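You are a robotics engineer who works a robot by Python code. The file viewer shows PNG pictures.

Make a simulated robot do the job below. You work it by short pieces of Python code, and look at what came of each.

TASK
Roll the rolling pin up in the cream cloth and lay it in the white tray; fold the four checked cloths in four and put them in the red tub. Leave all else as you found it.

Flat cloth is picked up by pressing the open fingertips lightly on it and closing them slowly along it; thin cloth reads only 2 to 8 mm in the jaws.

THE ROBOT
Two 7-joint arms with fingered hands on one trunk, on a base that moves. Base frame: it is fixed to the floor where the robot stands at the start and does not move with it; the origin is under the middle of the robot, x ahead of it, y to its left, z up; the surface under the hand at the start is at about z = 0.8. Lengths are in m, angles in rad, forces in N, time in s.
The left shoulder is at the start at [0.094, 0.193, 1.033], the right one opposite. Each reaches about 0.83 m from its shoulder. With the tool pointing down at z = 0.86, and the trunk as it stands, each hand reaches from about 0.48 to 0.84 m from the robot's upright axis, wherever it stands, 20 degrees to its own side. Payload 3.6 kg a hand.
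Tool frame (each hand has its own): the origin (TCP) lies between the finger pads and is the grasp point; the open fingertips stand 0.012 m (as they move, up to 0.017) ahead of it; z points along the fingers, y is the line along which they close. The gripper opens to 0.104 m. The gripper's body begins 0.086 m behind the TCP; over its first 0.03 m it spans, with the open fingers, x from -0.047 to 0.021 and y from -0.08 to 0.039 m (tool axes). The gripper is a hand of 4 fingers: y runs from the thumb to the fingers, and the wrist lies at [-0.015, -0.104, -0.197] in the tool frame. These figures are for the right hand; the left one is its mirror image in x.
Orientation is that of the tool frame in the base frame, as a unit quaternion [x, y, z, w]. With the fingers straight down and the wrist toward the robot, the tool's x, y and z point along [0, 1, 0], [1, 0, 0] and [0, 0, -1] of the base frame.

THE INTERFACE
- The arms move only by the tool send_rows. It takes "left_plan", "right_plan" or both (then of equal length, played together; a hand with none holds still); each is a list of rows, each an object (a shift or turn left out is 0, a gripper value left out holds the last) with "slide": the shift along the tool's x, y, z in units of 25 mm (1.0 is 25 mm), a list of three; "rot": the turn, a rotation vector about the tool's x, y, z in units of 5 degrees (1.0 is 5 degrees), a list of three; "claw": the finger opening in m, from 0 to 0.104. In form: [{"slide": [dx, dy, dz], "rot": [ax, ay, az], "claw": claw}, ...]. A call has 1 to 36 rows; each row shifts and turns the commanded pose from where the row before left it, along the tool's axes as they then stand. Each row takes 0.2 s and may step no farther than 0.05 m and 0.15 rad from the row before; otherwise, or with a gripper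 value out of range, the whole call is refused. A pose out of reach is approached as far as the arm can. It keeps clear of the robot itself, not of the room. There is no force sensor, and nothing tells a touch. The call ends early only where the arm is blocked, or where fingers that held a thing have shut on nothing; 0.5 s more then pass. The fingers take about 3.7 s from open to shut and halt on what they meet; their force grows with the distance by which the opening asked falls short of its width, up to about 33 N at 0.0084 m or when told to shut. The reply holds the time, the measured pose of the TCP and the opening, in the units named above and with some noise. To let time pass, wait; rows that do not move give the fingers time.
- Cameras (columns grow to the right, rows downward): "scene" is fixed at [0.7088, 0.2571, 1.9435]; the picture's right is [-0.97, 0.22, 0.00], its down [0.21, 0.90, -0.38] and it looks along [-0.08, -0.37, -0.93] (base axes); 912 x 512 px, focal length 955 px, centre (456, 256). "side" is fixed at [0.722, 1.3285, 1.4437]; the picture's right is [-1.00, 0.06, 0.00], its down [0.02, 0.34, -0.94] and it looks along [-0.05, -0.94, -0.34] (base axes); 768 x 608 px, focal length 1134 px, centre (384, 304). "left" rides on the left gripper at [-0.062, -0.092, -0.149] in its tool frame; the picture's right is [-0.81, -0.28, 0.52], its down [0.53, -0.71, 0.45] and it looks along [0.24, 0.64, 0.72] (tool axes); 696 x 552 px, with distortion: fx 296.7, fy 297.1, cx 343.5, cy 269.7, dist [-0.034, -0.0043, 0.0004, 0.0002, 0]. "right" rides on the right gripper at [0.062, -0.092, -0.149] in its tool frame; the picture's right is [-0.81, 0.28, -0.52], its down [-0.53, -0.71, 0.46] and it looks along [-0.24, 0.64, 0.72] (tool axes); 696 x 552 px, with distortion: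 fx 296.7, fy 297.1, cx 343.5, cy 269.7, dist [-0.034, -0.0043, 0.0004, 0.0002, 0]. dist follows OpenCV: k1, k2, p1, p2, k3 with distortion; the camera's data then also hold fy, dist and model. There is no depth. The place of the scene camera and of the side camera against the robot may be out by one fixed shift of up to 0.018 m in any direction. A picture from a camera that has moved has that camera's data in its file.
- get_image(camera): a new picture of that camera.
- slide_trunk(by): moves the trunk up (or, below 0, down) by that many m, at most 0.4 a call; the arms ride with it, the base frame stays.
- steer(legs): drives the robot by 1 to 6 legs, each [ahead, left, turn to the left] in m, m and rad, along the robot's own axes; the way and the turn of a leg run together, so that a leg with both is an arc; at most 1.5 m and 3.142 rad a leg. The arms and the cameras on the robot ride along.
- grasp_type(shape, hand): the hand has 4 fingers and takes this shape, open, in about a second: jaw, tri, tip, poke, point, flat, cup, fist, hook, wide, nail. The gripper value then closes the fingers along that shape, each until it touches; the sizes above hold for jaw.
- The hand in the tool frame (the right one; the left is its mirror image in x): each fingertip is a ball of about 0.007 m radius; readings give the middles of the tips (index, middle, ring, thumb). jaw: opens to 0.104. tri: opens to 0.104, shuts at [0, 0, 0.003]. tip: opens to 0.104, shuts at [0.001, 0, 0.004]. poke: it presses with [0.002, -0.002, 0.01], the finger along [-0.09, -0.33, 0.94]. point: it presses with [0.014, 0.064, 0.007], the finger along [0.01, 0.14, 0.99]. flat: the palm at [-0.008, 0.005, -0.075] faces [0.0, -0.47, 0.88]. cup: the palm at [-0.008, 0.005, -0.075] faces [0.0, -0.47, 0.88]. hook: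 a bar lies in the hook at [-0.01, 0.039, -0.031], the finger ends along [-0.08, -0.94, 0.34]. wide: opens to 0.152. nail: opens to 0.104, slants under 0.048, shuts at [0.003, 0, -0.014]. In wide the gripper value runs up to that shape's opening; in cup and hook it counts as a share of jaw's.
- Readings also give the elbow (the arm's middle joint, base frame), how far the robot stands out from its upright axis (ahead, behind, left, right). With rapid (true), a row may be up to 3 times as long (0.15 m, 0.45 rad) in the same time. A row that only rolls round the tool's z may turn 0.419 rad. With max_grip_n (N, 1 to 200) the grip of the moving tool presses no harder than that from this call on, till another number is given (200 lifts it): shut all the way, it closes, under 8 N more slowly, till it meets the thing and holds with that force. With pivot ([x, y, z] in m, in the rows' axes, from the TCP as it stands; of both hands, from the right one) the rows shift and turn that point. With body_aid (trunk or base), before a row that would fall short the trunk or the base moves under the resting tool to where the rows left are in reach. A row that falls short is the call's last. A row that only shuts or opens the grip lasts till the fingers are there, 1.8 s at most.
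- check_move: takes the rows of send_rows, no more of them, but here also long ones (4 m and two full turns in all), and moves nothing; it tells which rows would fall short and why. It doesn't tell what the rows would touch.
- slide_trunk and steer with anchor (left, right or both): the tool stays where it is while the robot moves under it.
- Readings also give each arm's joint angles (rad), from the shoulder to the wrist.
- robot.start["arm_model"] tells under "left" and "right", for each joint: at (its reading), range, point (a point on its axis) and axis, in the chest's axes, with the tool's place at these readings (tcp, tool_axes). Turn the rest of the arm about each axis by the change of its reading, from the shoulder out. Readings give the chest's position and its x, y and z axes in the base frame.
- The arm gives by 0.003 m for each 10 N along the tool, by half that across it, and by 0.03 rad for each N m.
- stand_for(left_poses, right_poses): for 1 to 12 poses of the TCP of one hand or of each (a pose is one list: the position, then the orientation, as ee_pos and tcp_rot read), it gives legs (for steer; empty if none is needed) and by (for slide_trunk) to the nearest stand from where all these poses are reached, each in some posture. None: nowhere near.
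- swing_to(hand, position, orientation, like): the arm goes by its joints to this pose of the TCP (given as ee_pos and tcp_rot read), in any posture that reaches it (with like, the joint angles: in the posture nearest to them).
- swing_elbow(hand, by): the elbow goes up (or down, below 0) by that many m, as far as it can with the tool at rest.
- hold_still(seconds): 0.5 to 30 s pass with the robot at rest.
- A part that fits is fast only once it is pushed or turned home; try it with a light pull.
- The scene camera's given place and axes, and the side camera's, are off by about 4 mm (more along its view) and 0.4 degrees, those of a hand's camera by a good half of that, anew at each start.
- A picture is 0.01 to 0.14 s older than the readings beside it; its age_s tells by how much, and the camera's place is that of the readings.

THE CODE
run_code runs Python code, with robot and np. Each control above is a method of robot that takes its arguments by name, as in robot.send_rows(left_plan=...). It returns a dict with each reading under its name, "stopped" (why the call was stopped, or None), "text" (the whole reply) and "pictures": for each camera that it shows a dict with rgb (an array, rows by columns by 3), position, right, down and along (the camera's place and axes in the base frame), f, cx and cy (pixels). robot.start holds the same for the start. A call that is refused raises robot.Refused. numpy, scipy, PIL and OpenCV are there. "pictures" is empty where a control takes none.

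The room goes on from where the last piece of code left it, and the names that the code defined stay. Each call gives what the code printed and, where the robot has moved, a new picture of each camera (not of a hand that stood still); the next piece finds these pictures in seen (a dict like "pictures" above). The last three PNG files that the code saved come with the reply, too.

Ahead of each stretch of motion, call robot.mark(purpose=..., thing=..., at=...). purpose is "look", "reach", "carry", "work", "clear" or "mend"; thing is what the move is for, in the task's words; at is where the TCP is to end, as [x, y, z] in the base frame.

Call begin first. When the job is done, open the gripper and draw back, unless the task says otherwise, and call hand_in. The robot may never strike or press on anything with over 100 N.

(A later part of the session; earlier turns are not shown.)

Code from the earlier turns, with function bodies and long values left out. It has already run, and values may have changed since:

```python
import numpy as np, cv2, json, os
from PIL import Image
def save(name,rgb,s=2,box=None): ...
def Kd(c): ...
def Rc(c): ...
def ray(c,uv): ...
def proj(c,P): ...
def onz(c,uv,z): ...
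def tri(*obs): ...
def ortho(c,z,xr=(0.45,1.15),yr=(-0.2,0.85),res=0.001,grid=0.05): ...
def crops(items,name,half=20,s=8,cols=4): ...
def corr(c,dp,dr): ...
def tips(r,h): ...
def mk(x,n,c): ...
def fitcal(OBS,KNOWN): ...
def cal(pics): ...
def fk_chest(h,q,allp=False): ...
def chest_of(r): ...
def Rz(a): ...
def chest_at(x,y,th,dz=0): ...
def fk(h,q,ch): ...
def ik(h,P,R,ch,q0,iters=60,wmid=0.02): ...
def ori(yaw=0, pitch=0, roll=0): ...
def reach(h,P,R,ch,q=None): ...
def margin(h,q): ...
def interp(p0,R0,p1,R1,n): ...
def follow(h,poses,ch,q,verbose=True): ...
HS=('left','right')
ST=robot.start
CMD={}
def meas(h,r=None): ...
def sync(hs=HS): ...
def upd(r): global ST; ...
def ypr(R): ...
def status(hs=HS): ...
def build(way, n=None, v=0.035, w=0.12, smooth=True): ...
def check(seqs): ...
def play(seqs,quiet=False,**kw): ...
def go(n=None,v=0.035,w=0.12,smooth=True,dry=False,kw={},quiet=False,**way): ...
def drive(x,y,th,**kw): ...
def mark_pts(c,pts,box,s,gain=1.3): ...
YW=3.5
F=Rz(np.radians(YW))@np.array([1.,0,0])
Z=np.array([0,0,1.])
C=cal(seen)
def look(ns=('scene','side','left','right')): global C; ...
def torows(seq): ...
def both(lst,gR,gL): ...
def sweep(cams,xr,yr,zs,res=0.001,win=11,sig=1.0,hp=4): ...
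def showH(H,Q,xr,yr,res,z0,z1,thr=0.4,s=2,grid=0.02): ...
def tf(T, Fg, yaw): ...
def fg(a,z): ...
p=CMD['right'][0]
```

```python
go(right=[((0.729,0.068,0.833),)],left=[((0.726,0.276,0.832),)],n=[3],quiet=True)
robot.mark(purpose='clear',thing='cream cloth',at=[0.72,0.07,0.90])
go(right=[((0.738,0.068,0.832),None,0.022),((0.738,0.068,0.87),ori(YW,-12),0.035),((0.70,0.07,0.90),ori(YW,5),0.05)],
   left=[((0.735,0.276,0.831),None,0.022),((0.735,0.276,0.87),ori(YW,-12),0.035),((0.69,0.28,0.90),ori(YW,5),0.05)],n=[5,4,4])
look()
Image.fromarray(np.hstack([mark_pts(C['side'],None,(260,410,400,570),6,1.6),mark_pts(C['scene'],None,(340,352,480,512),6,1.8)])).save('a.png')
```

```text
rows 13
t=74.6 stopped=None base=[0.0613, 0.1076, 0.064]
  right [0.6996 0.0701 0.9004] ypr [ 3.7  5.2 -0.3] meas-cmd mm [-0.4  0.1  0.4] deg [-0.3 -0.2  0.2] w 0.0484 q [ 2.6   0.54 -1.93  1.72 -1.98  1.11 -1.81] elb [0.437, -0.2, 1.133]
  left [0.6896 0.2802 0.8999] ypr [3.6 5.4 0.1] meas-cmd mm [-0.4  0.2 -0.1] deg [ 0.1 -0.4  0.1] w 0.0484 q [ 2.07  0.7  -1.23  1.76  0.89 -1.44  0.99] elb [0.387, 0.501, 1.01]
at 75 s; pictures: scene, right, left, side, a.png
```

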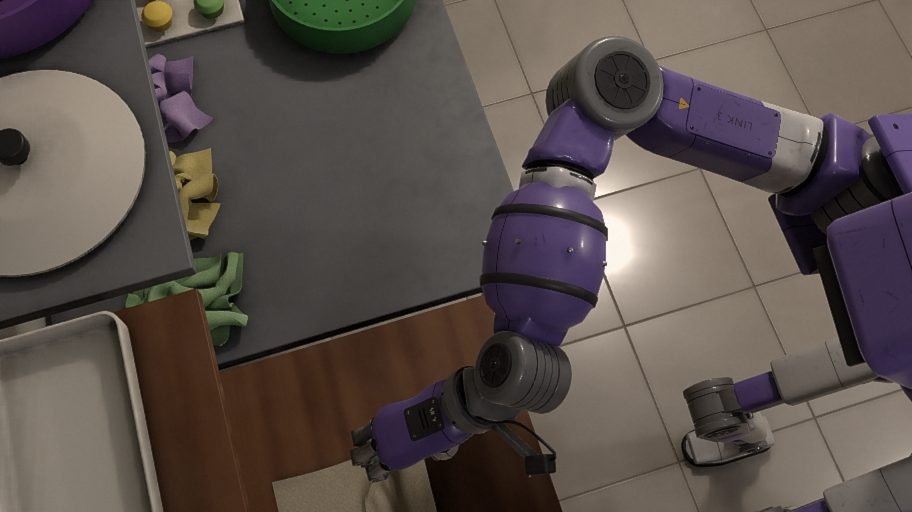

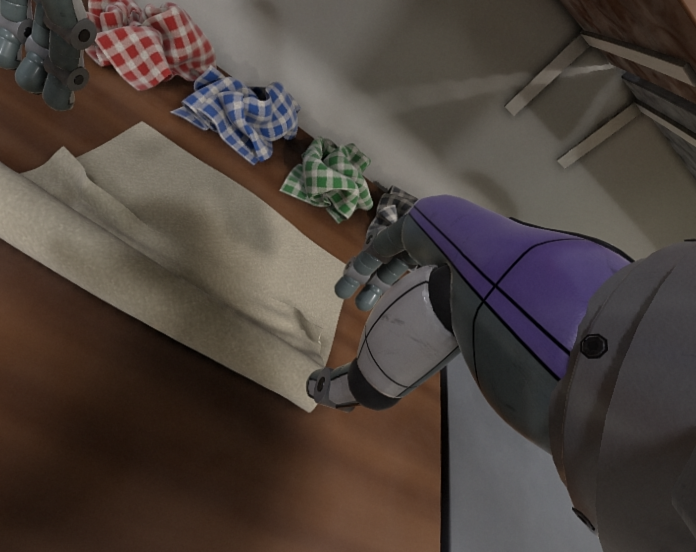

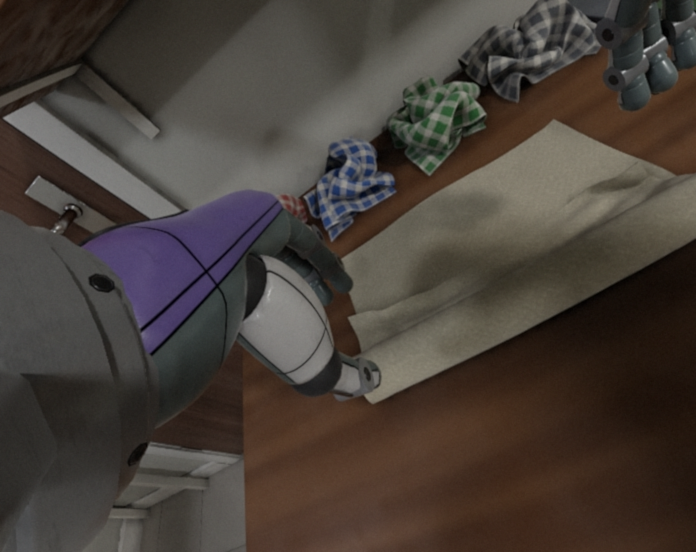

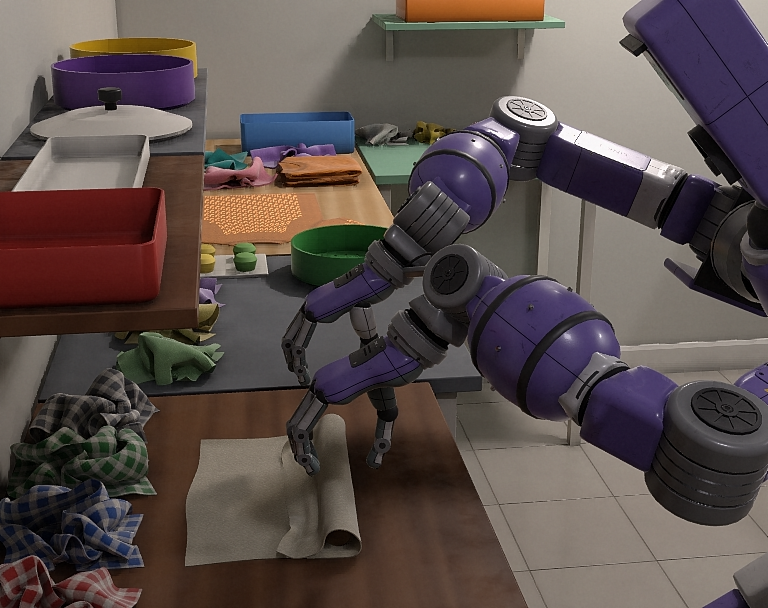

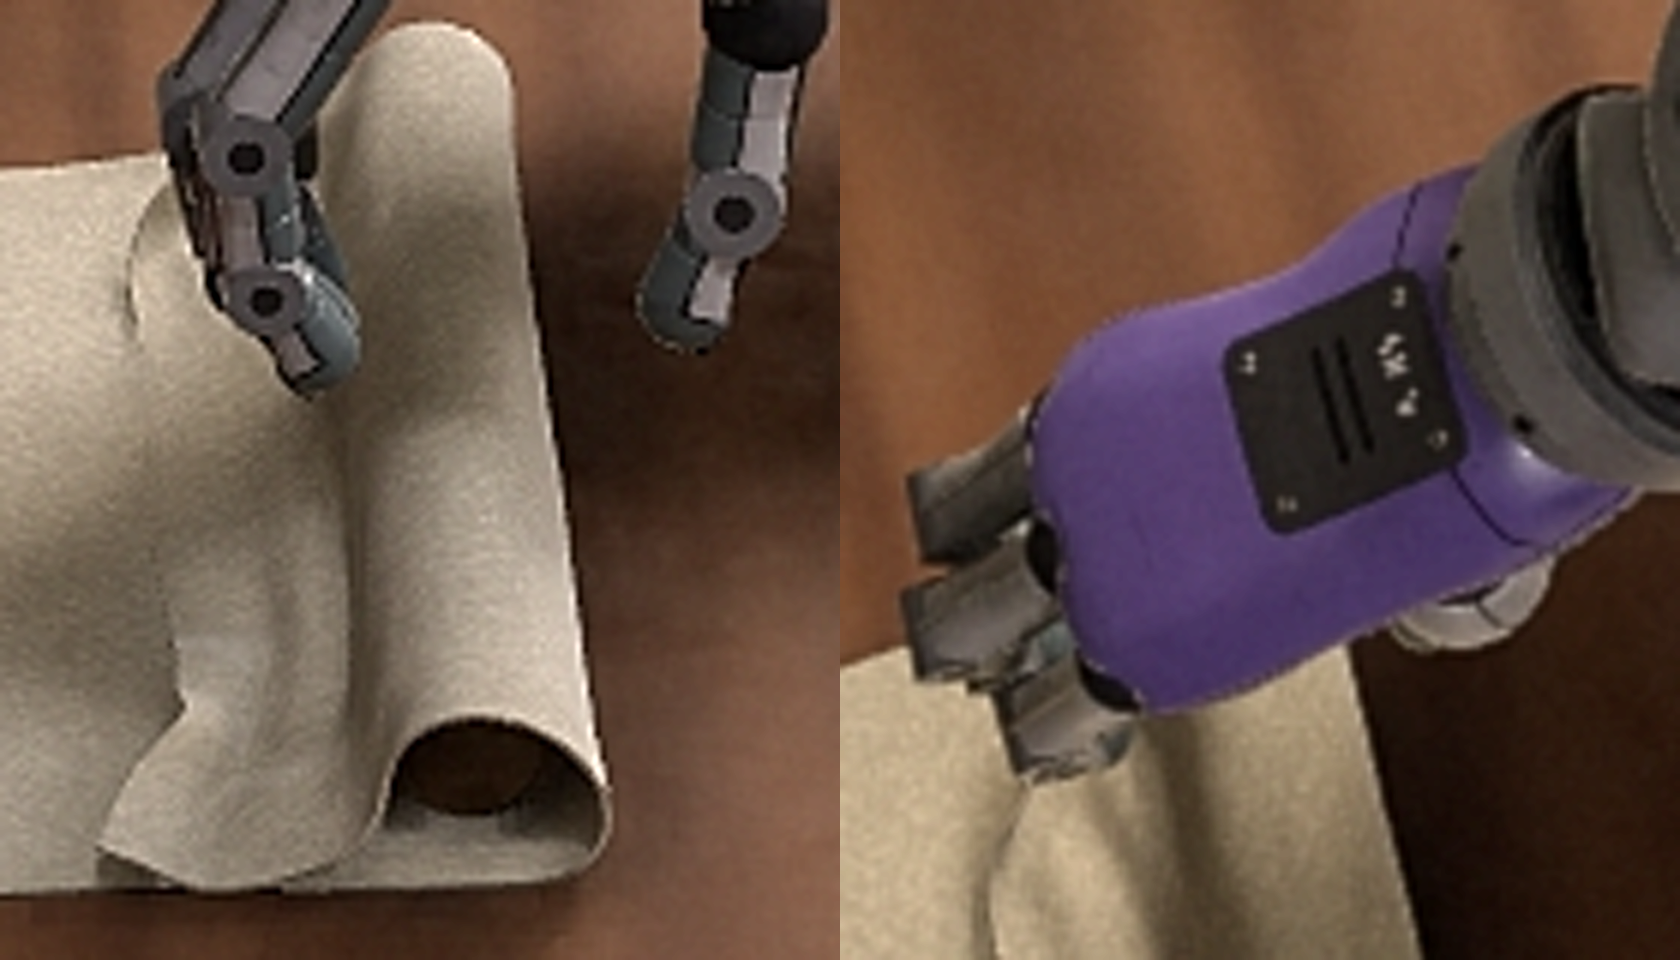

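```python
xr=(.64,.80);yr=(0,.35)
H,Q=sweep([C['left'],C['right']],xr,yr,np.arange(.795,.86,.001),win=13)
Image.fromarray(np.vstack([showH(H,Q,xr,yr,.001,.79,.85,0.3,3),ortho(C['side'],.8185,xr,yr,.001/3,0.02)[:,:1050],ortho(C['scene'],.8185,xr,yr,.001/3,0.02)[:,:1050]])).save('a.png')
Image.fromarray(mark_pts(C['side'],[(0.697,0.294,0.8185),(0.712,0.045,0.8185),(0.697,0.294,0.802),(0.712,0.045,0.837),(0.697-0.0165,0.294,0.8185),(0.697+0.0165,0.294,0.8185)],(270,405,390,570),7,1.8)).save('b.png')
```

```text
at 75 s; pictures: a.png, b.png
```

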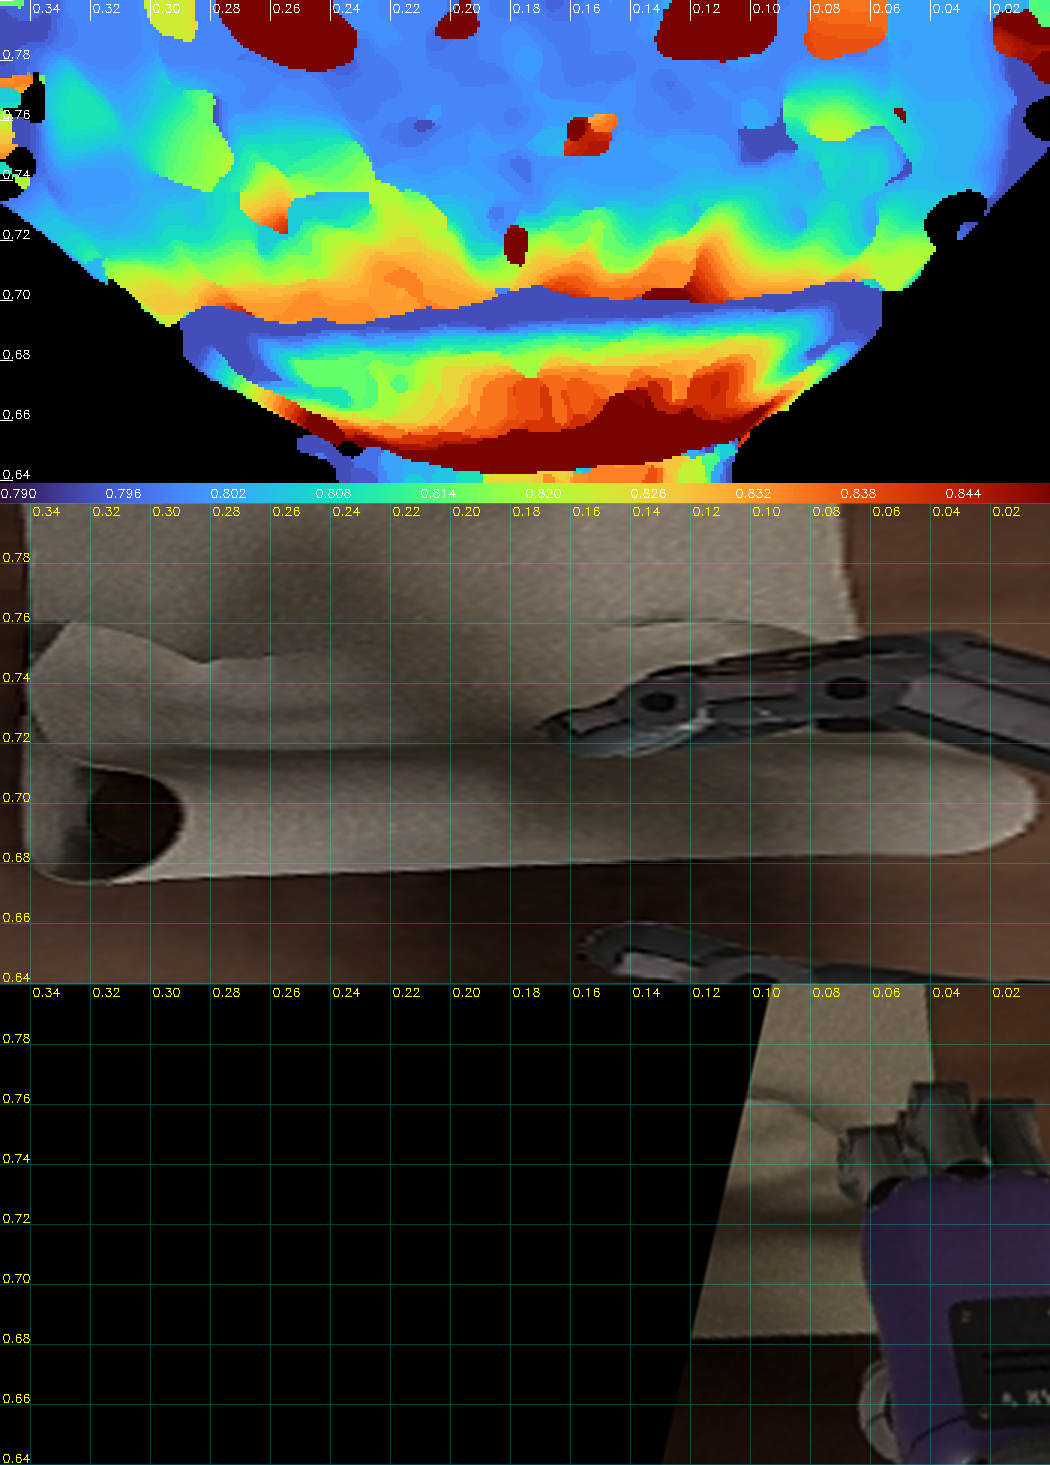

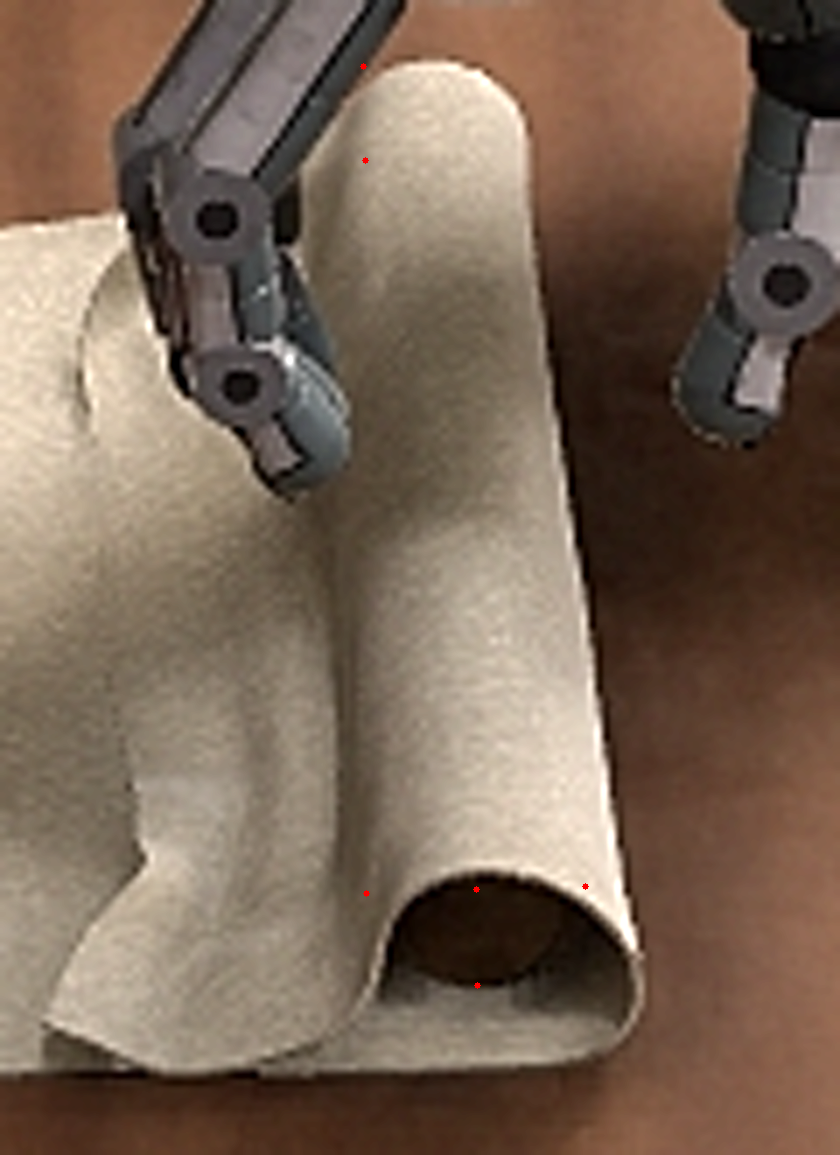

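```python
def atpin(xm,z,pit,yaw,c=None,ys=(0.265,0.09),dy=0.0):
    # pin middle at (xm,0.177); returns (left,right) way points
    R=ori(yaw,pit);out=[]
    for y in ys:
        ctr=np.array([xm-(y-0.177)*np.tan(np.radians(yaw)),y,z]);out.append((ctr-R@np.array([0,dy,0.0035]),R,c))
    return out
def W(lst): return dict(left=[a for a,b in lst],right=[b for a,b in lst])
robot.mark(purpose='reach',thing='rolling pin in the cream cloth',at=[0.70,0.09,0.823])
s=go(dry=True,n=[4,5],**W([atpin(0.698,0.86,14,1.3,0.056),atpin(0.6985,0.820,15,1.3,0.056)]))
play(s,quiet=True)
go(left=[(None,None,0.0)],right=[(None,None,0.0)],n=[1],kw=dict(max_grip_n=15))
for h in HS: print(ST[h+'_fingertips'])
s=go(dry=True,n=[4,6,5,4],**W([atpin(0.692,0.845,2,2),atpin(0.66,0.862,-42,3),atpin(0.638,0.834,-42,3),atpin(0.632,0.822,-17,3)]))
look(('side',))
Image.fromarray(mark_pts(C['side'],tips(ST,'left'),(260,410,400,570),6,1.6)).save('a.png')
```

```text
rows 9 every row is in reach
left fingertips at the last pose, as now bent (base frame): [[0.728, 0.26, 0.828], [0.727, 0.277, 0.828], [0.727, 0.294, 0.832], [0.664, 0.264, 0.812]]
right fingertips at the last pose, as now bent (base frame): [[0.731, 0.097, 0.828], [0.731, 0.08, 0.828], [0.732, 0.063, 0.831], [0.668, 0.09, 0.812]]
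rows 1
t=78.9 stopped=None base=[0.0614, 0.1076, 0.064]
  left [0.6952 0.265  0.8235] ypr [ 1.1 15.   0. ] meas-cmd mm [-0.4  0.   0.1] deg [ 0.   0.  -0.2] w 0.0242 q [ 1.89  0.74 -1.32  1.87  0.55 -1.24  1.15] elb [0.371, 0.508, 0.963]
  right [0.6989 0.0907 0.8242] ypr [ 1.4 14.7 -0.3] meas-cmd mm [-0.7  0.7  0.8] deg [-0.3  0.3  0.1] w 0.0249 q [ 2.44  0.48 -2.01  1.83 -2.43  1.15 -1.43] elb [0.457, -0.183, 1.089]
[[-0.006, 0.0167, 0.0047], [0.0114, 0.018, 0.0041], [0.0284, 0.0172, 0.0011], [0.0001, -0.0287, 0.0038]]
[[0.0056, 0.0158, 0.0033], [-0.011, 0.0155, 0.0044], [-0.0277, 0.016, -0.0004], [-0.0003, -0.0296, 0.0034]]
rows 22 every row is in reach
left fingertips at the last pose, as now bent (base frame): [[0.643, 0.26, 0.816], [0.644, 0.277, 0.816], [0.643, 0.294, 0.819], [0.599, 0.264, 0.83]]
right fingertips at the last pose, as now bent (base frame): [[0.651, 0.097, 0.817], [0.652, 0.079, 0.816], [0.654, 0.064, 0.821], [0.608, 0.089, 0.831]]
at 79 s; pictures: scene, right, left, side, a.png
```

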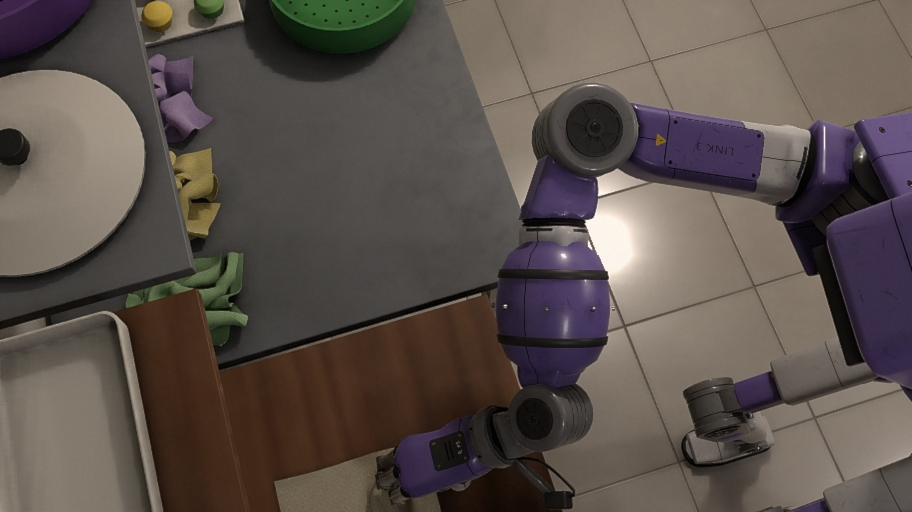

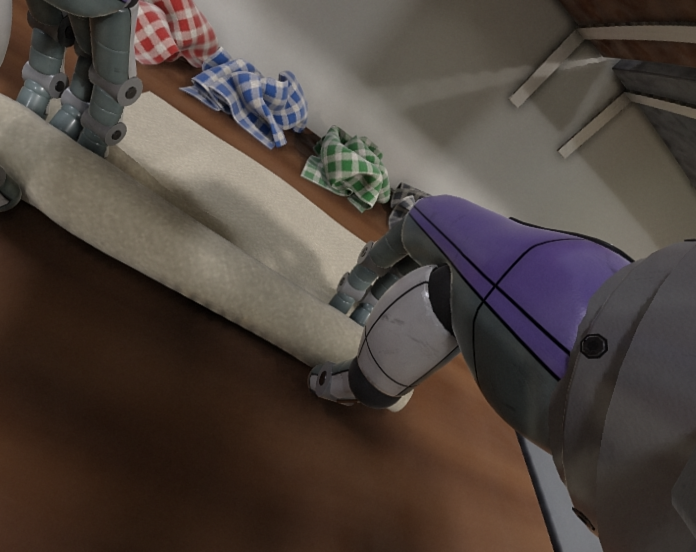

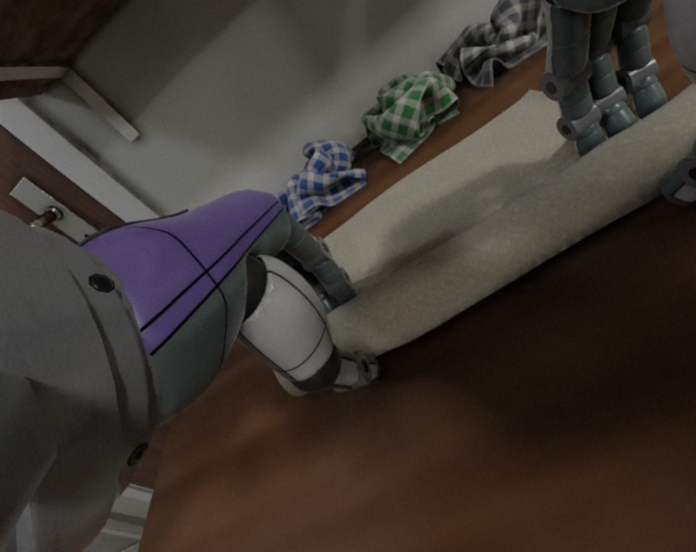

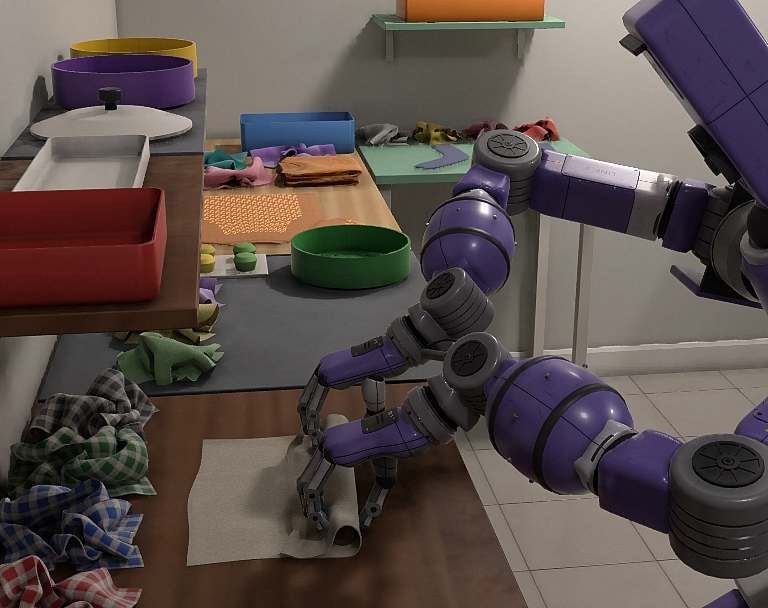

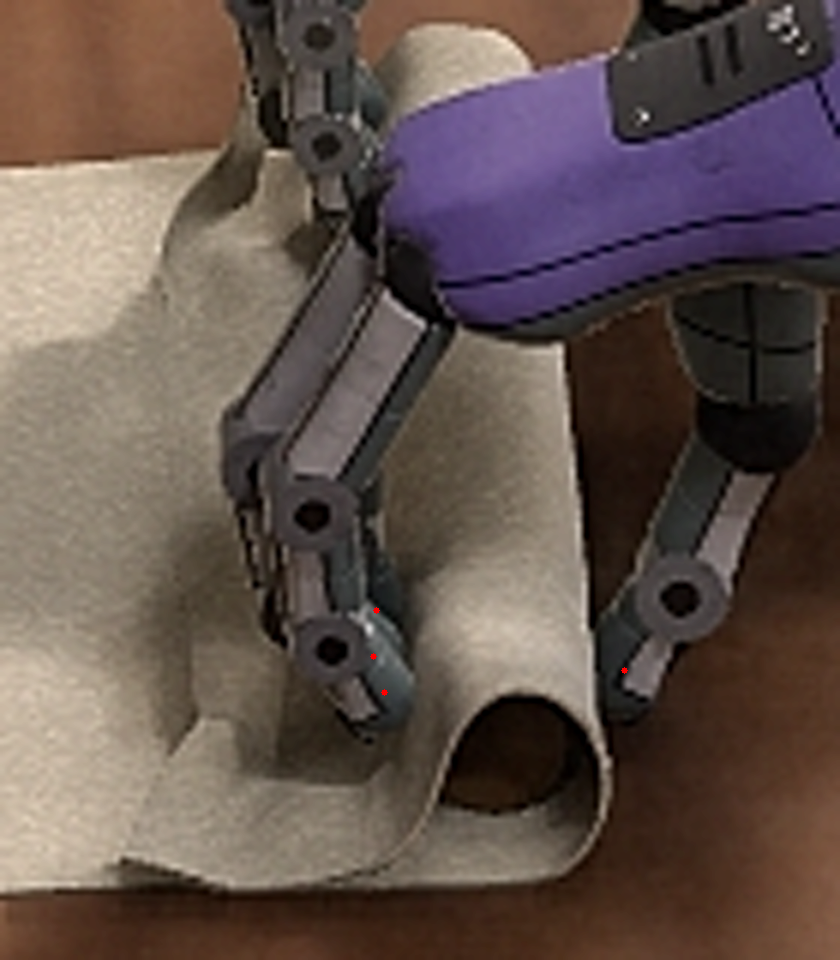

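```python
robot.mark(purpose='work',thing='rolling pin in the cream cloth',at=[0.66,0.09,0.862])
s=go(dry=True,n=[4,8],**W([atpin(0.688,0.845,2,2,dy=-0.006),atpin(0.656,0.864,-44,3,dy=-0.006)]))
play(s)
look(('side',))
Image.fromarray(mark_pts(C['side'],tips(ST,'left'),(280,410,420,570),6,1.6)).save('a.png')
```

```text
rows 12 every row is in reach
left fingertips at the last pose, as now bent (base frame): [[0.667, 0.26, 0.847], [0.668, 0.277, 0.847], [0.668, 0.294, 0.85], [0.634, 0.264, 0.879]]
right fingertips at the last pose, as now bent (base frame): [[0.675, 0.097, 0.849], [0.676, 0.079, 0.848], [0.68, 0.064, 0.852], [0.643, 0.09, 0.881]]
rows 12
t=81.9 stopped=None base=[0.0614, 0.1076, 0.064]
  left [0.6577 0.2661 0.862 ] ypr [  2.5 -44.   -0.3] meas-cmd mm [-0.4  0.7 -0.3] deg [-0.2 -0.  -0.3] w 0.0238 q [ 2.16  0.26 -1.24  0.77  1.37 -1.87  0.49] elb [0.448, 0.376, 1.03]
  right [0.6663 0.0905 0.8632] ypr [  3.  -44.1  -0. ] meas-cmd mm [-1.   0.1  0.9] deg [-0.   0.1 -0. ] w 0.0185 q [ 2.35  0.1  -1.79  0.66 -1.25  1.66 -2.58] elb [0.477, -0.062, 1.073]
at 83 s; pictures: scene, right, left, side, a.png
```

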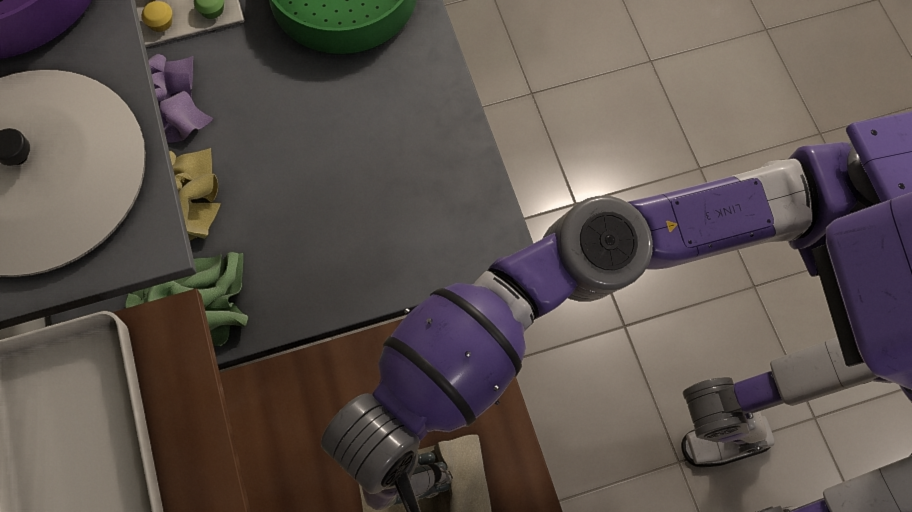

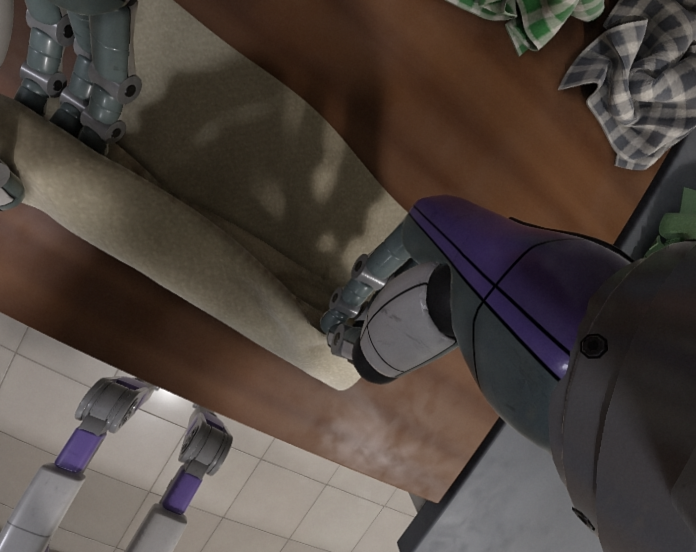

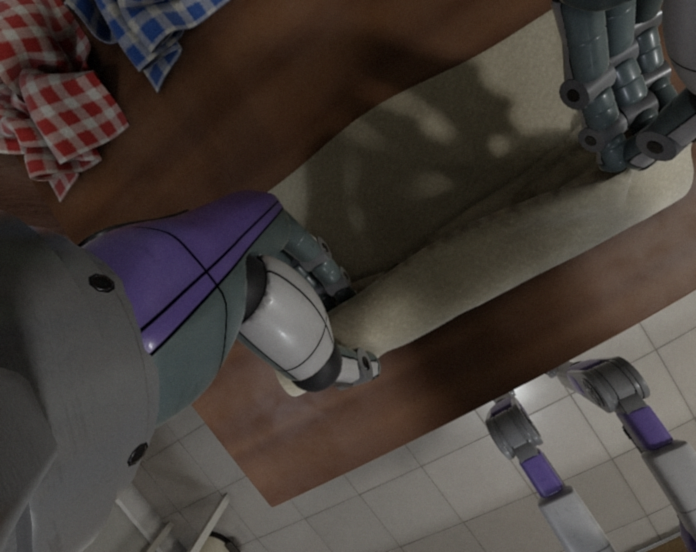

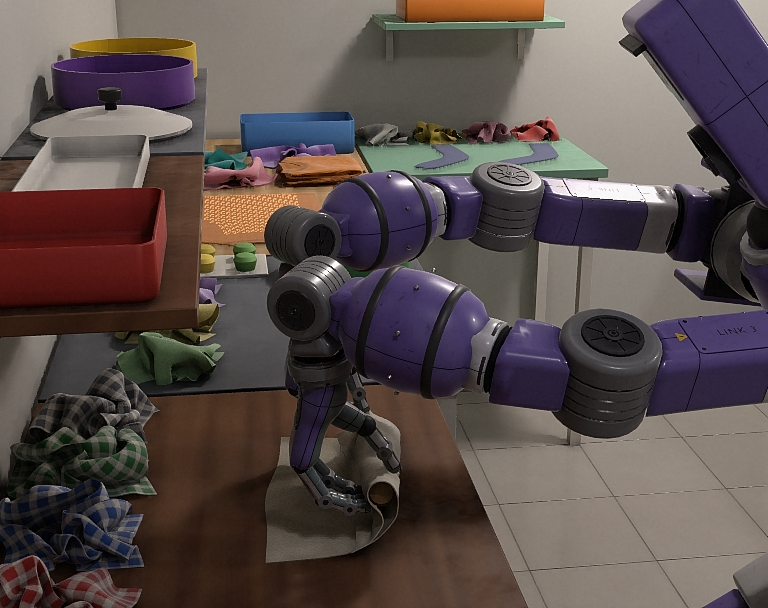

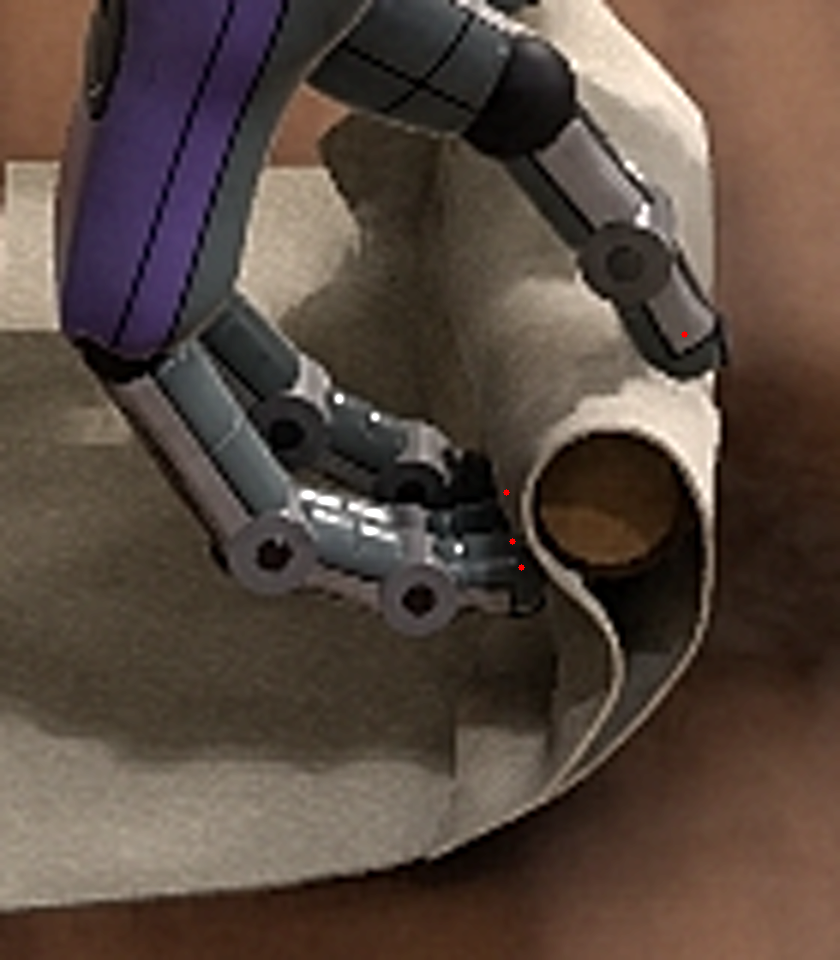

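```python
r=upd(robot.get_image(camera='right')); status(); 
for h in HS: print(ST[h+'_fingertips'])
look()
Image.fromarray(np.hstack([mark_pts(C['right'],tips(ST,'right'),(220,220,440,440),4,1.8),mark_pts(C['left'],tips(ST,'right'),(476,60,696,280),4,1.8)])).save('a.png')
Image.fromarray(np.hstack([mark_pts(C['scene'],tips(ST,'right'),(380,392,520,512),6,1.8),mark_pts(C['side'],tips(ST,'right'),(300,380,440,500),6,1.6)])).save('b.png')
```

```text
Traceback (most recent call last):
  File "code41", line 2, in <module>
    r=upd(robot.get_image(camera='right')); status();
  File "code10", line 14, in upd
    for h in HS: TIPLOG.append((h,r[h+'_shape'],r[h+'_width'],np.array(r[h+'_fingertips'])))
                                  ~^^^^^^^^^^^^
KeyError: 'left_shape'
at 84 s; pictures: none, as the robot has not moved
```

```python
def rest(t=0.5):
    return upd(robot.hold_still(seconds=t))
rest(); status(); 
for h in HS: print(ST[h+'_fingertips'])
look()
Image.fromarray(np.hstack([mark_pts(C['right'],tips(ST,'right'),(220,220,440,440),4,1.8),mark_pts(C['left'],tips(ST,'right'),(476,60,696,280),4,1.8)])).save('a.png')
Image.fromarray(np.hstack([mark_pts(C['scene'],tips(ST,'right'),(380,392,520,512),6,1.8),mark_pts(C['side'],tips(ST,'right'),(300,380,440,500),6,1.6)])).save('b.png')
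```

```text
t=84.0 stopped=None base=[0.0614, 0.1076, 0.064]
  left [0.658  0.2656 0.8621] ypr [  2.5 -43.8  -0.2] meas-cmd mm [-0.1  0.2 -0.2] deg [-0.1 -0.2 -0.3] w 0.0233 q [ 2.16  0.26 -1.24  0.78  1.37 -1.87  0.49] elb [0.448, 0.376, 1.03]
  right [0.667  0.0907 0.8625] ypr [  2.9 -43.8  -0.2] meas-cmd mm [-0.3  0.3  0.2] deg [-0.2 -0.2  0. ] w 0.0 q [ 2.35  0.1  -1.8   0.66 -1.25  1.66 -2.58] elb [0.477, -0.062, 1.073]
[[-0.0058, 0.0177, 0.0043], [0.0114, 0.018, 0.0041], [0.028, 0.0149, 0.001], [-0.0011, -0.028, 0.0038]]
[[0.0023, 0.0019, 0.0041], [-0.0115, -0.0012, 0.0031], [-0.0275, 0.0078, -0.0013], [-0.0016, -0.005, 0.0012]]
at 84 s; pictures: scene, side, a.png, b.png
```

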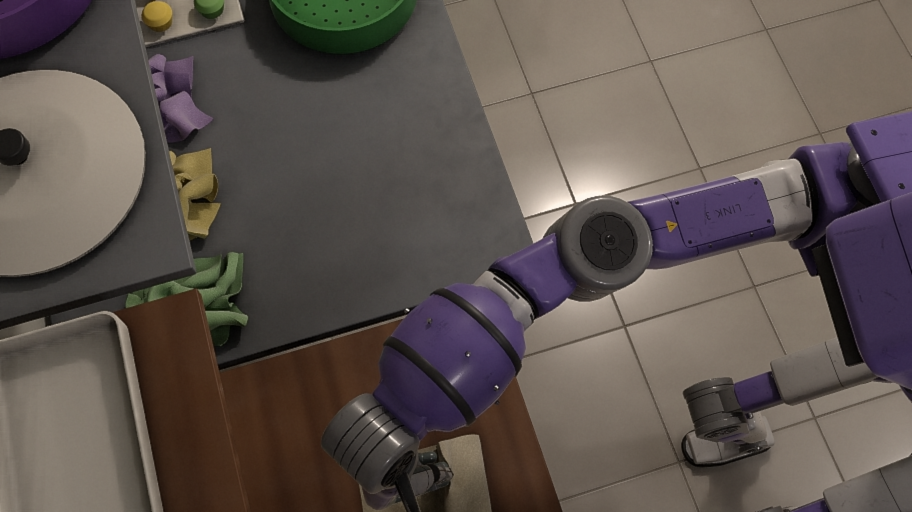

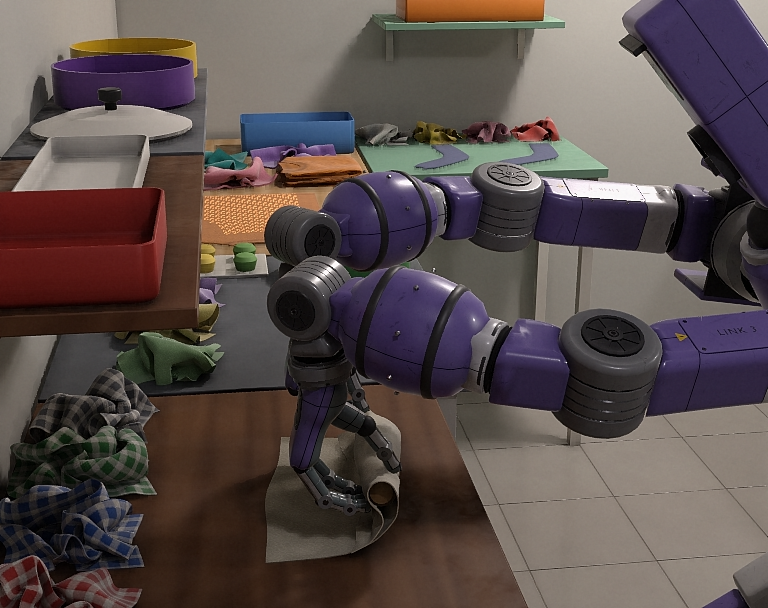

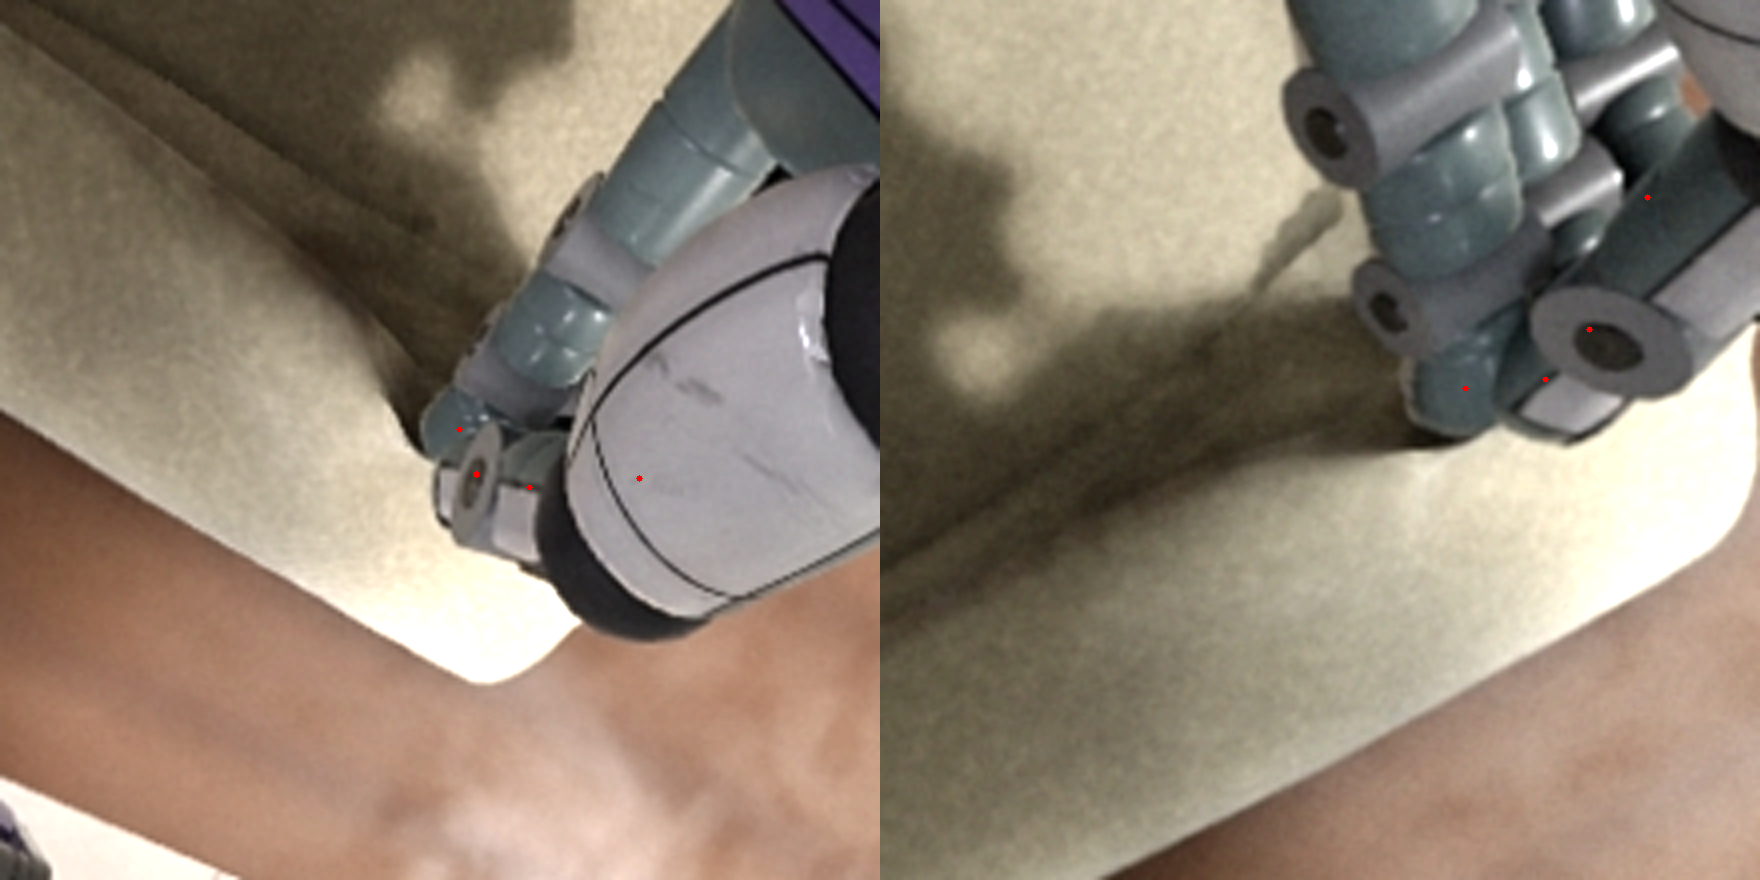

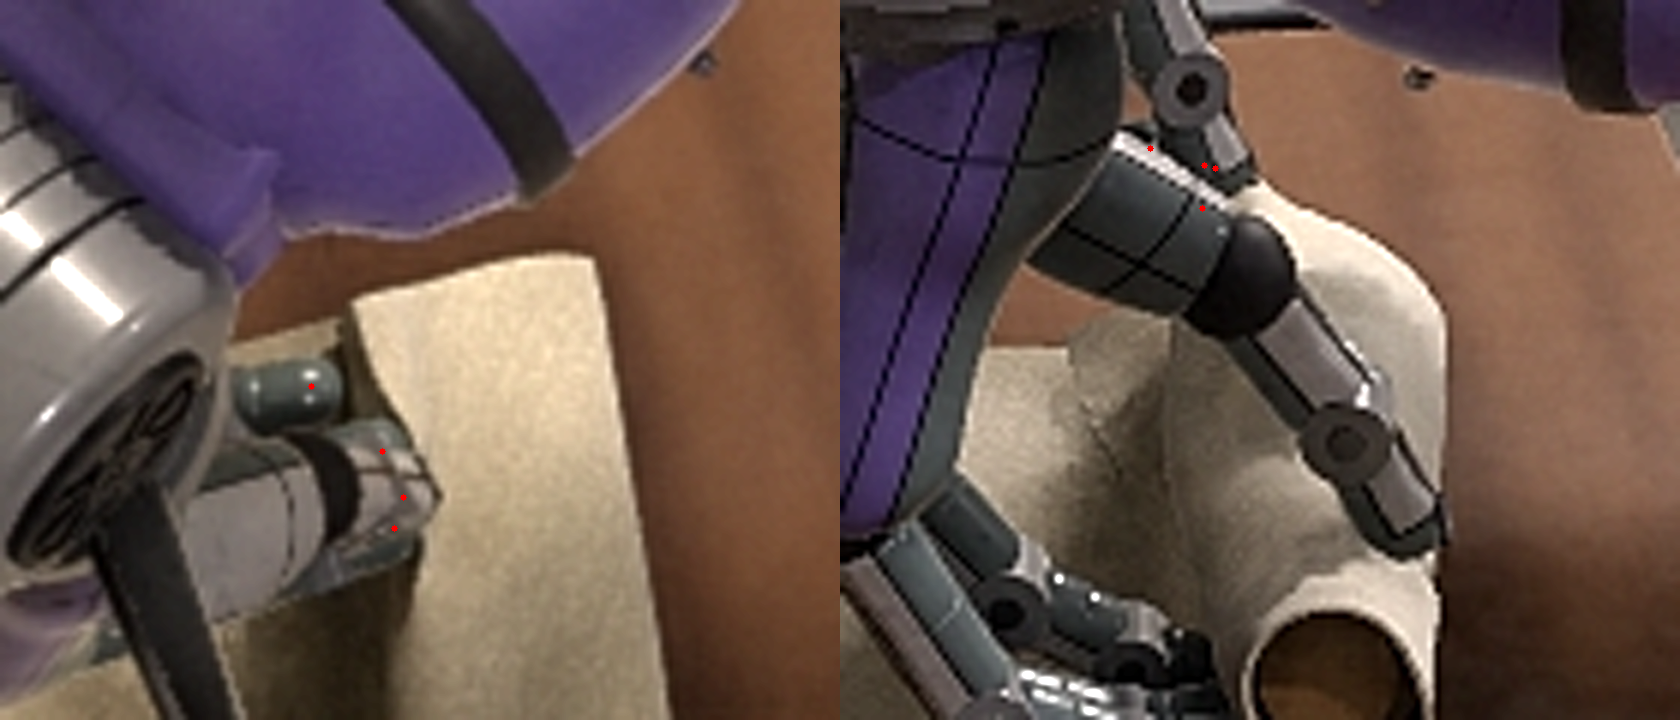

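```python
def ony(c,uv,y):
    o,v=ray(c,uv); return o+v*(y-o[1])/v[1]
def onx(c,uv,x):
    o,v=ray(c,uv); return o+v*(x-o[0])/v[0]
print('left end',ony(C['side'],(381.3,493.5),0.296))
for z in(0.82,0.835,0.85): print(z,onz(C['scene'],(479,436),z),onz(C['scene'],(491,511),z))
print('far top',ony(C['side'],(390,422),0.035),ony(C['side'],(400.5,435),0.035))
print('far edge',onz(C['side'],(266.5,561.5),0.802),onz(C['side'],(281,437),0.802),onz(C['side'],(265,500),0.802))
print('tail edge',ony(C['side'],(352,553),0.315))
print(tri((C['right'],(341,390)),(C['scene'],(478,435)),(C['left'],(690,190))))
Image.fromarray(mark_pts(C['side'],None,(250,390,420,570),6,1.7)).save('a.png')
```

```text
left end [0.6509 0.296  0.8636]
0.82 [0.6141 0.0462 0.82  ] [0.6208 0.1337 0.82  ]
0.835 [0.6152 0.0491 0.835 ] [0.6218 0.1354 0.835 ]
0.85 [0.6163 0.052  0.85  ] [0.6228 0.1371 0.85  ]
far top [0.6253 0.035  0.8187] [0.6119 0.035  0.7999]
far edge [0.771  0.3208 0.802 ] [0.7639 0.0359 0.802 ] [0.7777 0.1941 0.802 ]
tail edge [0.6825 0.315  0.8052]
(array([0.6175, 0.0433, 0.8199]), array([0.0011, 0.0029, 0.0019]))
at 84 s; pictures: a.png
```

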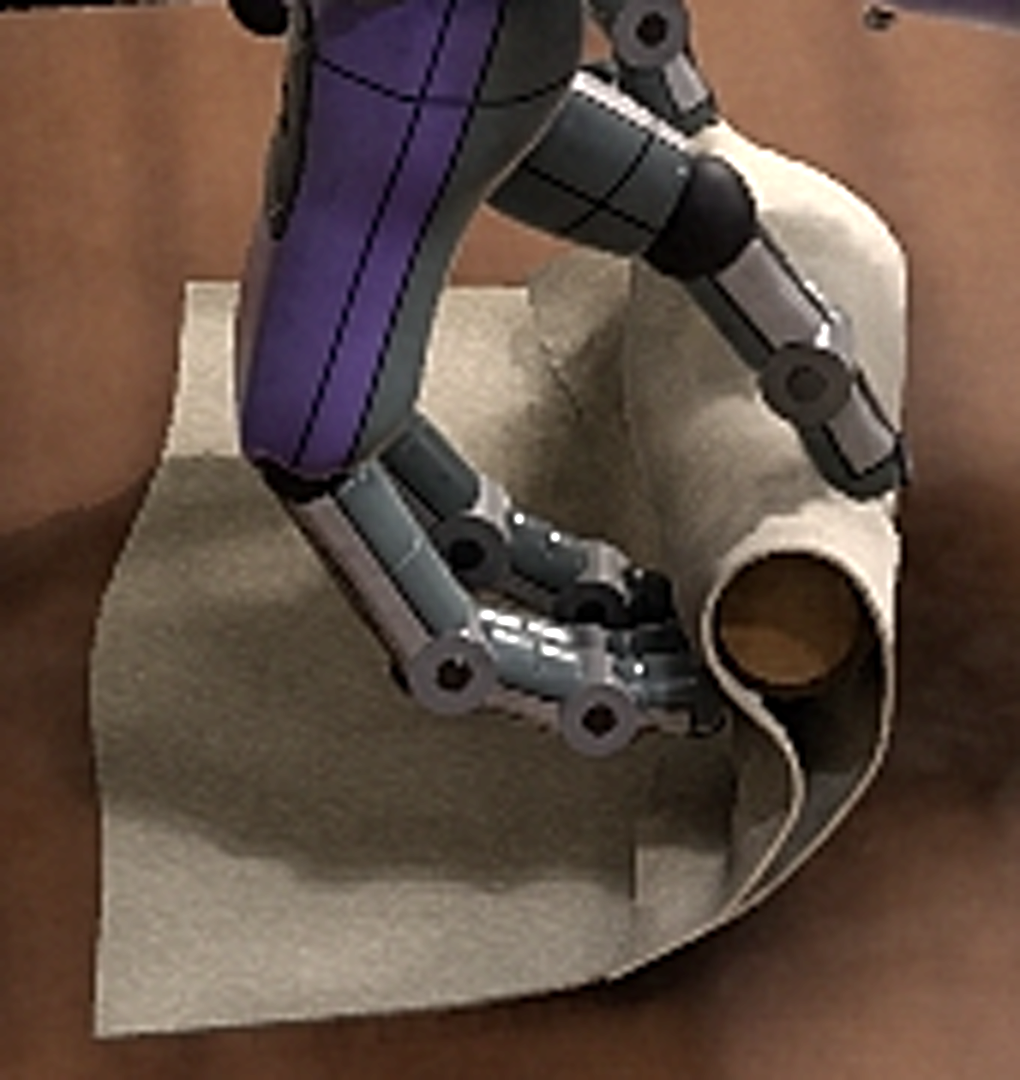

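```python
def pinpose(ctr,pit,yaw,c=None,dy=-0.006):
    R=ori(yaw,pit); return (np.array(ctr)-R@np.array([0,dy,0.0035]),R,c)
robot.mark(purpose='mend',thing='rolling pin in the cream cloth',at=[0.65,0.265,0.824])
s=go(dry=True,n=[5,4],left=[pinpose((0.646,0.265,0.838),-44,1),pinpose((0.643,0.265,0.825),-31,-1)],
  right=[((0.668,0.09,0.838),ori(1,-42)),((0.666,0.09,0.818),ori(-1,-32))])
play(s)
look(('side',))
Image.fromarray(mark_pts(C['side'],None,(270,400,430,570),6,1.7)).save('a.png')
```

```text
rows 9 every row is in reach
left fingertips at the last pose, as now bent (base frame): [[0.663, 0.259, 0.811], [0.663, 0.276, 0.812], [0.663, 0.293, 0.816], [0.624, 0.264, 0.836]]
right fingertips at the last pose, as now bent (base frame): [[0.665, 0.093, 0.814], [0.663, 0.079, 0.816], [0.672, 0.063, 0.816], [0.661, 0.088, 0.82]]
STOPPED time: 84.7
left_ee_pos: [0.6569, 0.2658, 0.855]
left_tcp_rot: [0.64, 0.671, -0.271, -0.257]
left_width: 0.0231
left_shape: jaw
left_fingertips: [[-0.0058, 0.0163, 0.0053], [0.0104, 0.0171, 0.0039], [0.0275, 0.0155, 0.0006], [-0.0017, -0.0265, 0.0035]]
left_joint angles: [2.145, 0.265, -1.243, 0.796, 1.368, -1.857, 0.497]
left_elbow: [0.448, 0.379, 1.025]
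right_ee_pos: [0.667, 0.091, 0.8572]
right_tcp_rot: [0.642, 0.669, -0.271, -0.258]
right_width: 0.0
right_shape: jaw
right_fingertips: [[0.0046, 0.0019, 0.0038], [-0.0115, -0.0012, 0.0031], [-0.0266, 0.006, -0.0014], [-0.0018, -0.004, 0.0013]]
right_joint angles: [2.342, 0.099, -1.798, 0.668, -1.255, 1.653, -2.571]
right_elbow: [0.477, -0.063, 1.071]
left joints allow a turn about the tool's z of: [0.698, -0.698]
right joints allow a turn about the tool's z of: [0.349, -0.349]
trunk travel left (down, up): [-0.261, 0.275]
robot x, y, heading: [0.0614, 0.1076, 0.064]
stands out: [0.72, 0.29, 0.32, 0.27]
chest position: [0.1386, 0.1124, 1.0452]
chest axes: [[0.8055, 0.0484, -0.5906], [-0.0601, 0.9982, -0.0001], [0.5895, 0.0356, 0.807]]
stopped in row 2 (right hand): the held thing left the tool; the commanded pose is now the measured one
t=84.7 stopped=stopped in row 2 (right hand): the held thing left the tool; the commanded pose is now the measured one base=[0.0614, 0.1076, 0.064]
  left [0.6569 0.2658 0.855 ] ypr [  2.6 -43.9  -0.2] meas-cmd mm [ 7.   0.9 30.1] deg [-0.3 12.9  3.7] w 0.0231 q [ 2.14  0.26 -1.24  0.8   1.37 -1.86  0.5 ] elb [0.448, 0.379, 1.025]
  right [0.667  0.091  0.8572] ypr [  2.3 -44.   -0.2] meas-cmd mm [ 1.   1.  39.2] deg [-0.3 12.   3.4] w 0.0 q [ 2.34  0.1  -1.8   0.67 -1.25  1.65 -2.57] elb [0.477, -0.063, 1.071]
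Traceback (most recent call last):
  File "code44", line 7, in <module>
    play(s)
    ~~~~^^^
  File "code10", line 66, in play
    print('STOPPED',r['text']); status(); sync(list(seqs)); raise RuntimeError('stopped')
                                                            ^^^^^^^^^^^^^^^^^^^^^^^^^^^^^
RuntimeError: stopped
at 85 s; pictures: scene, right, left, side
```

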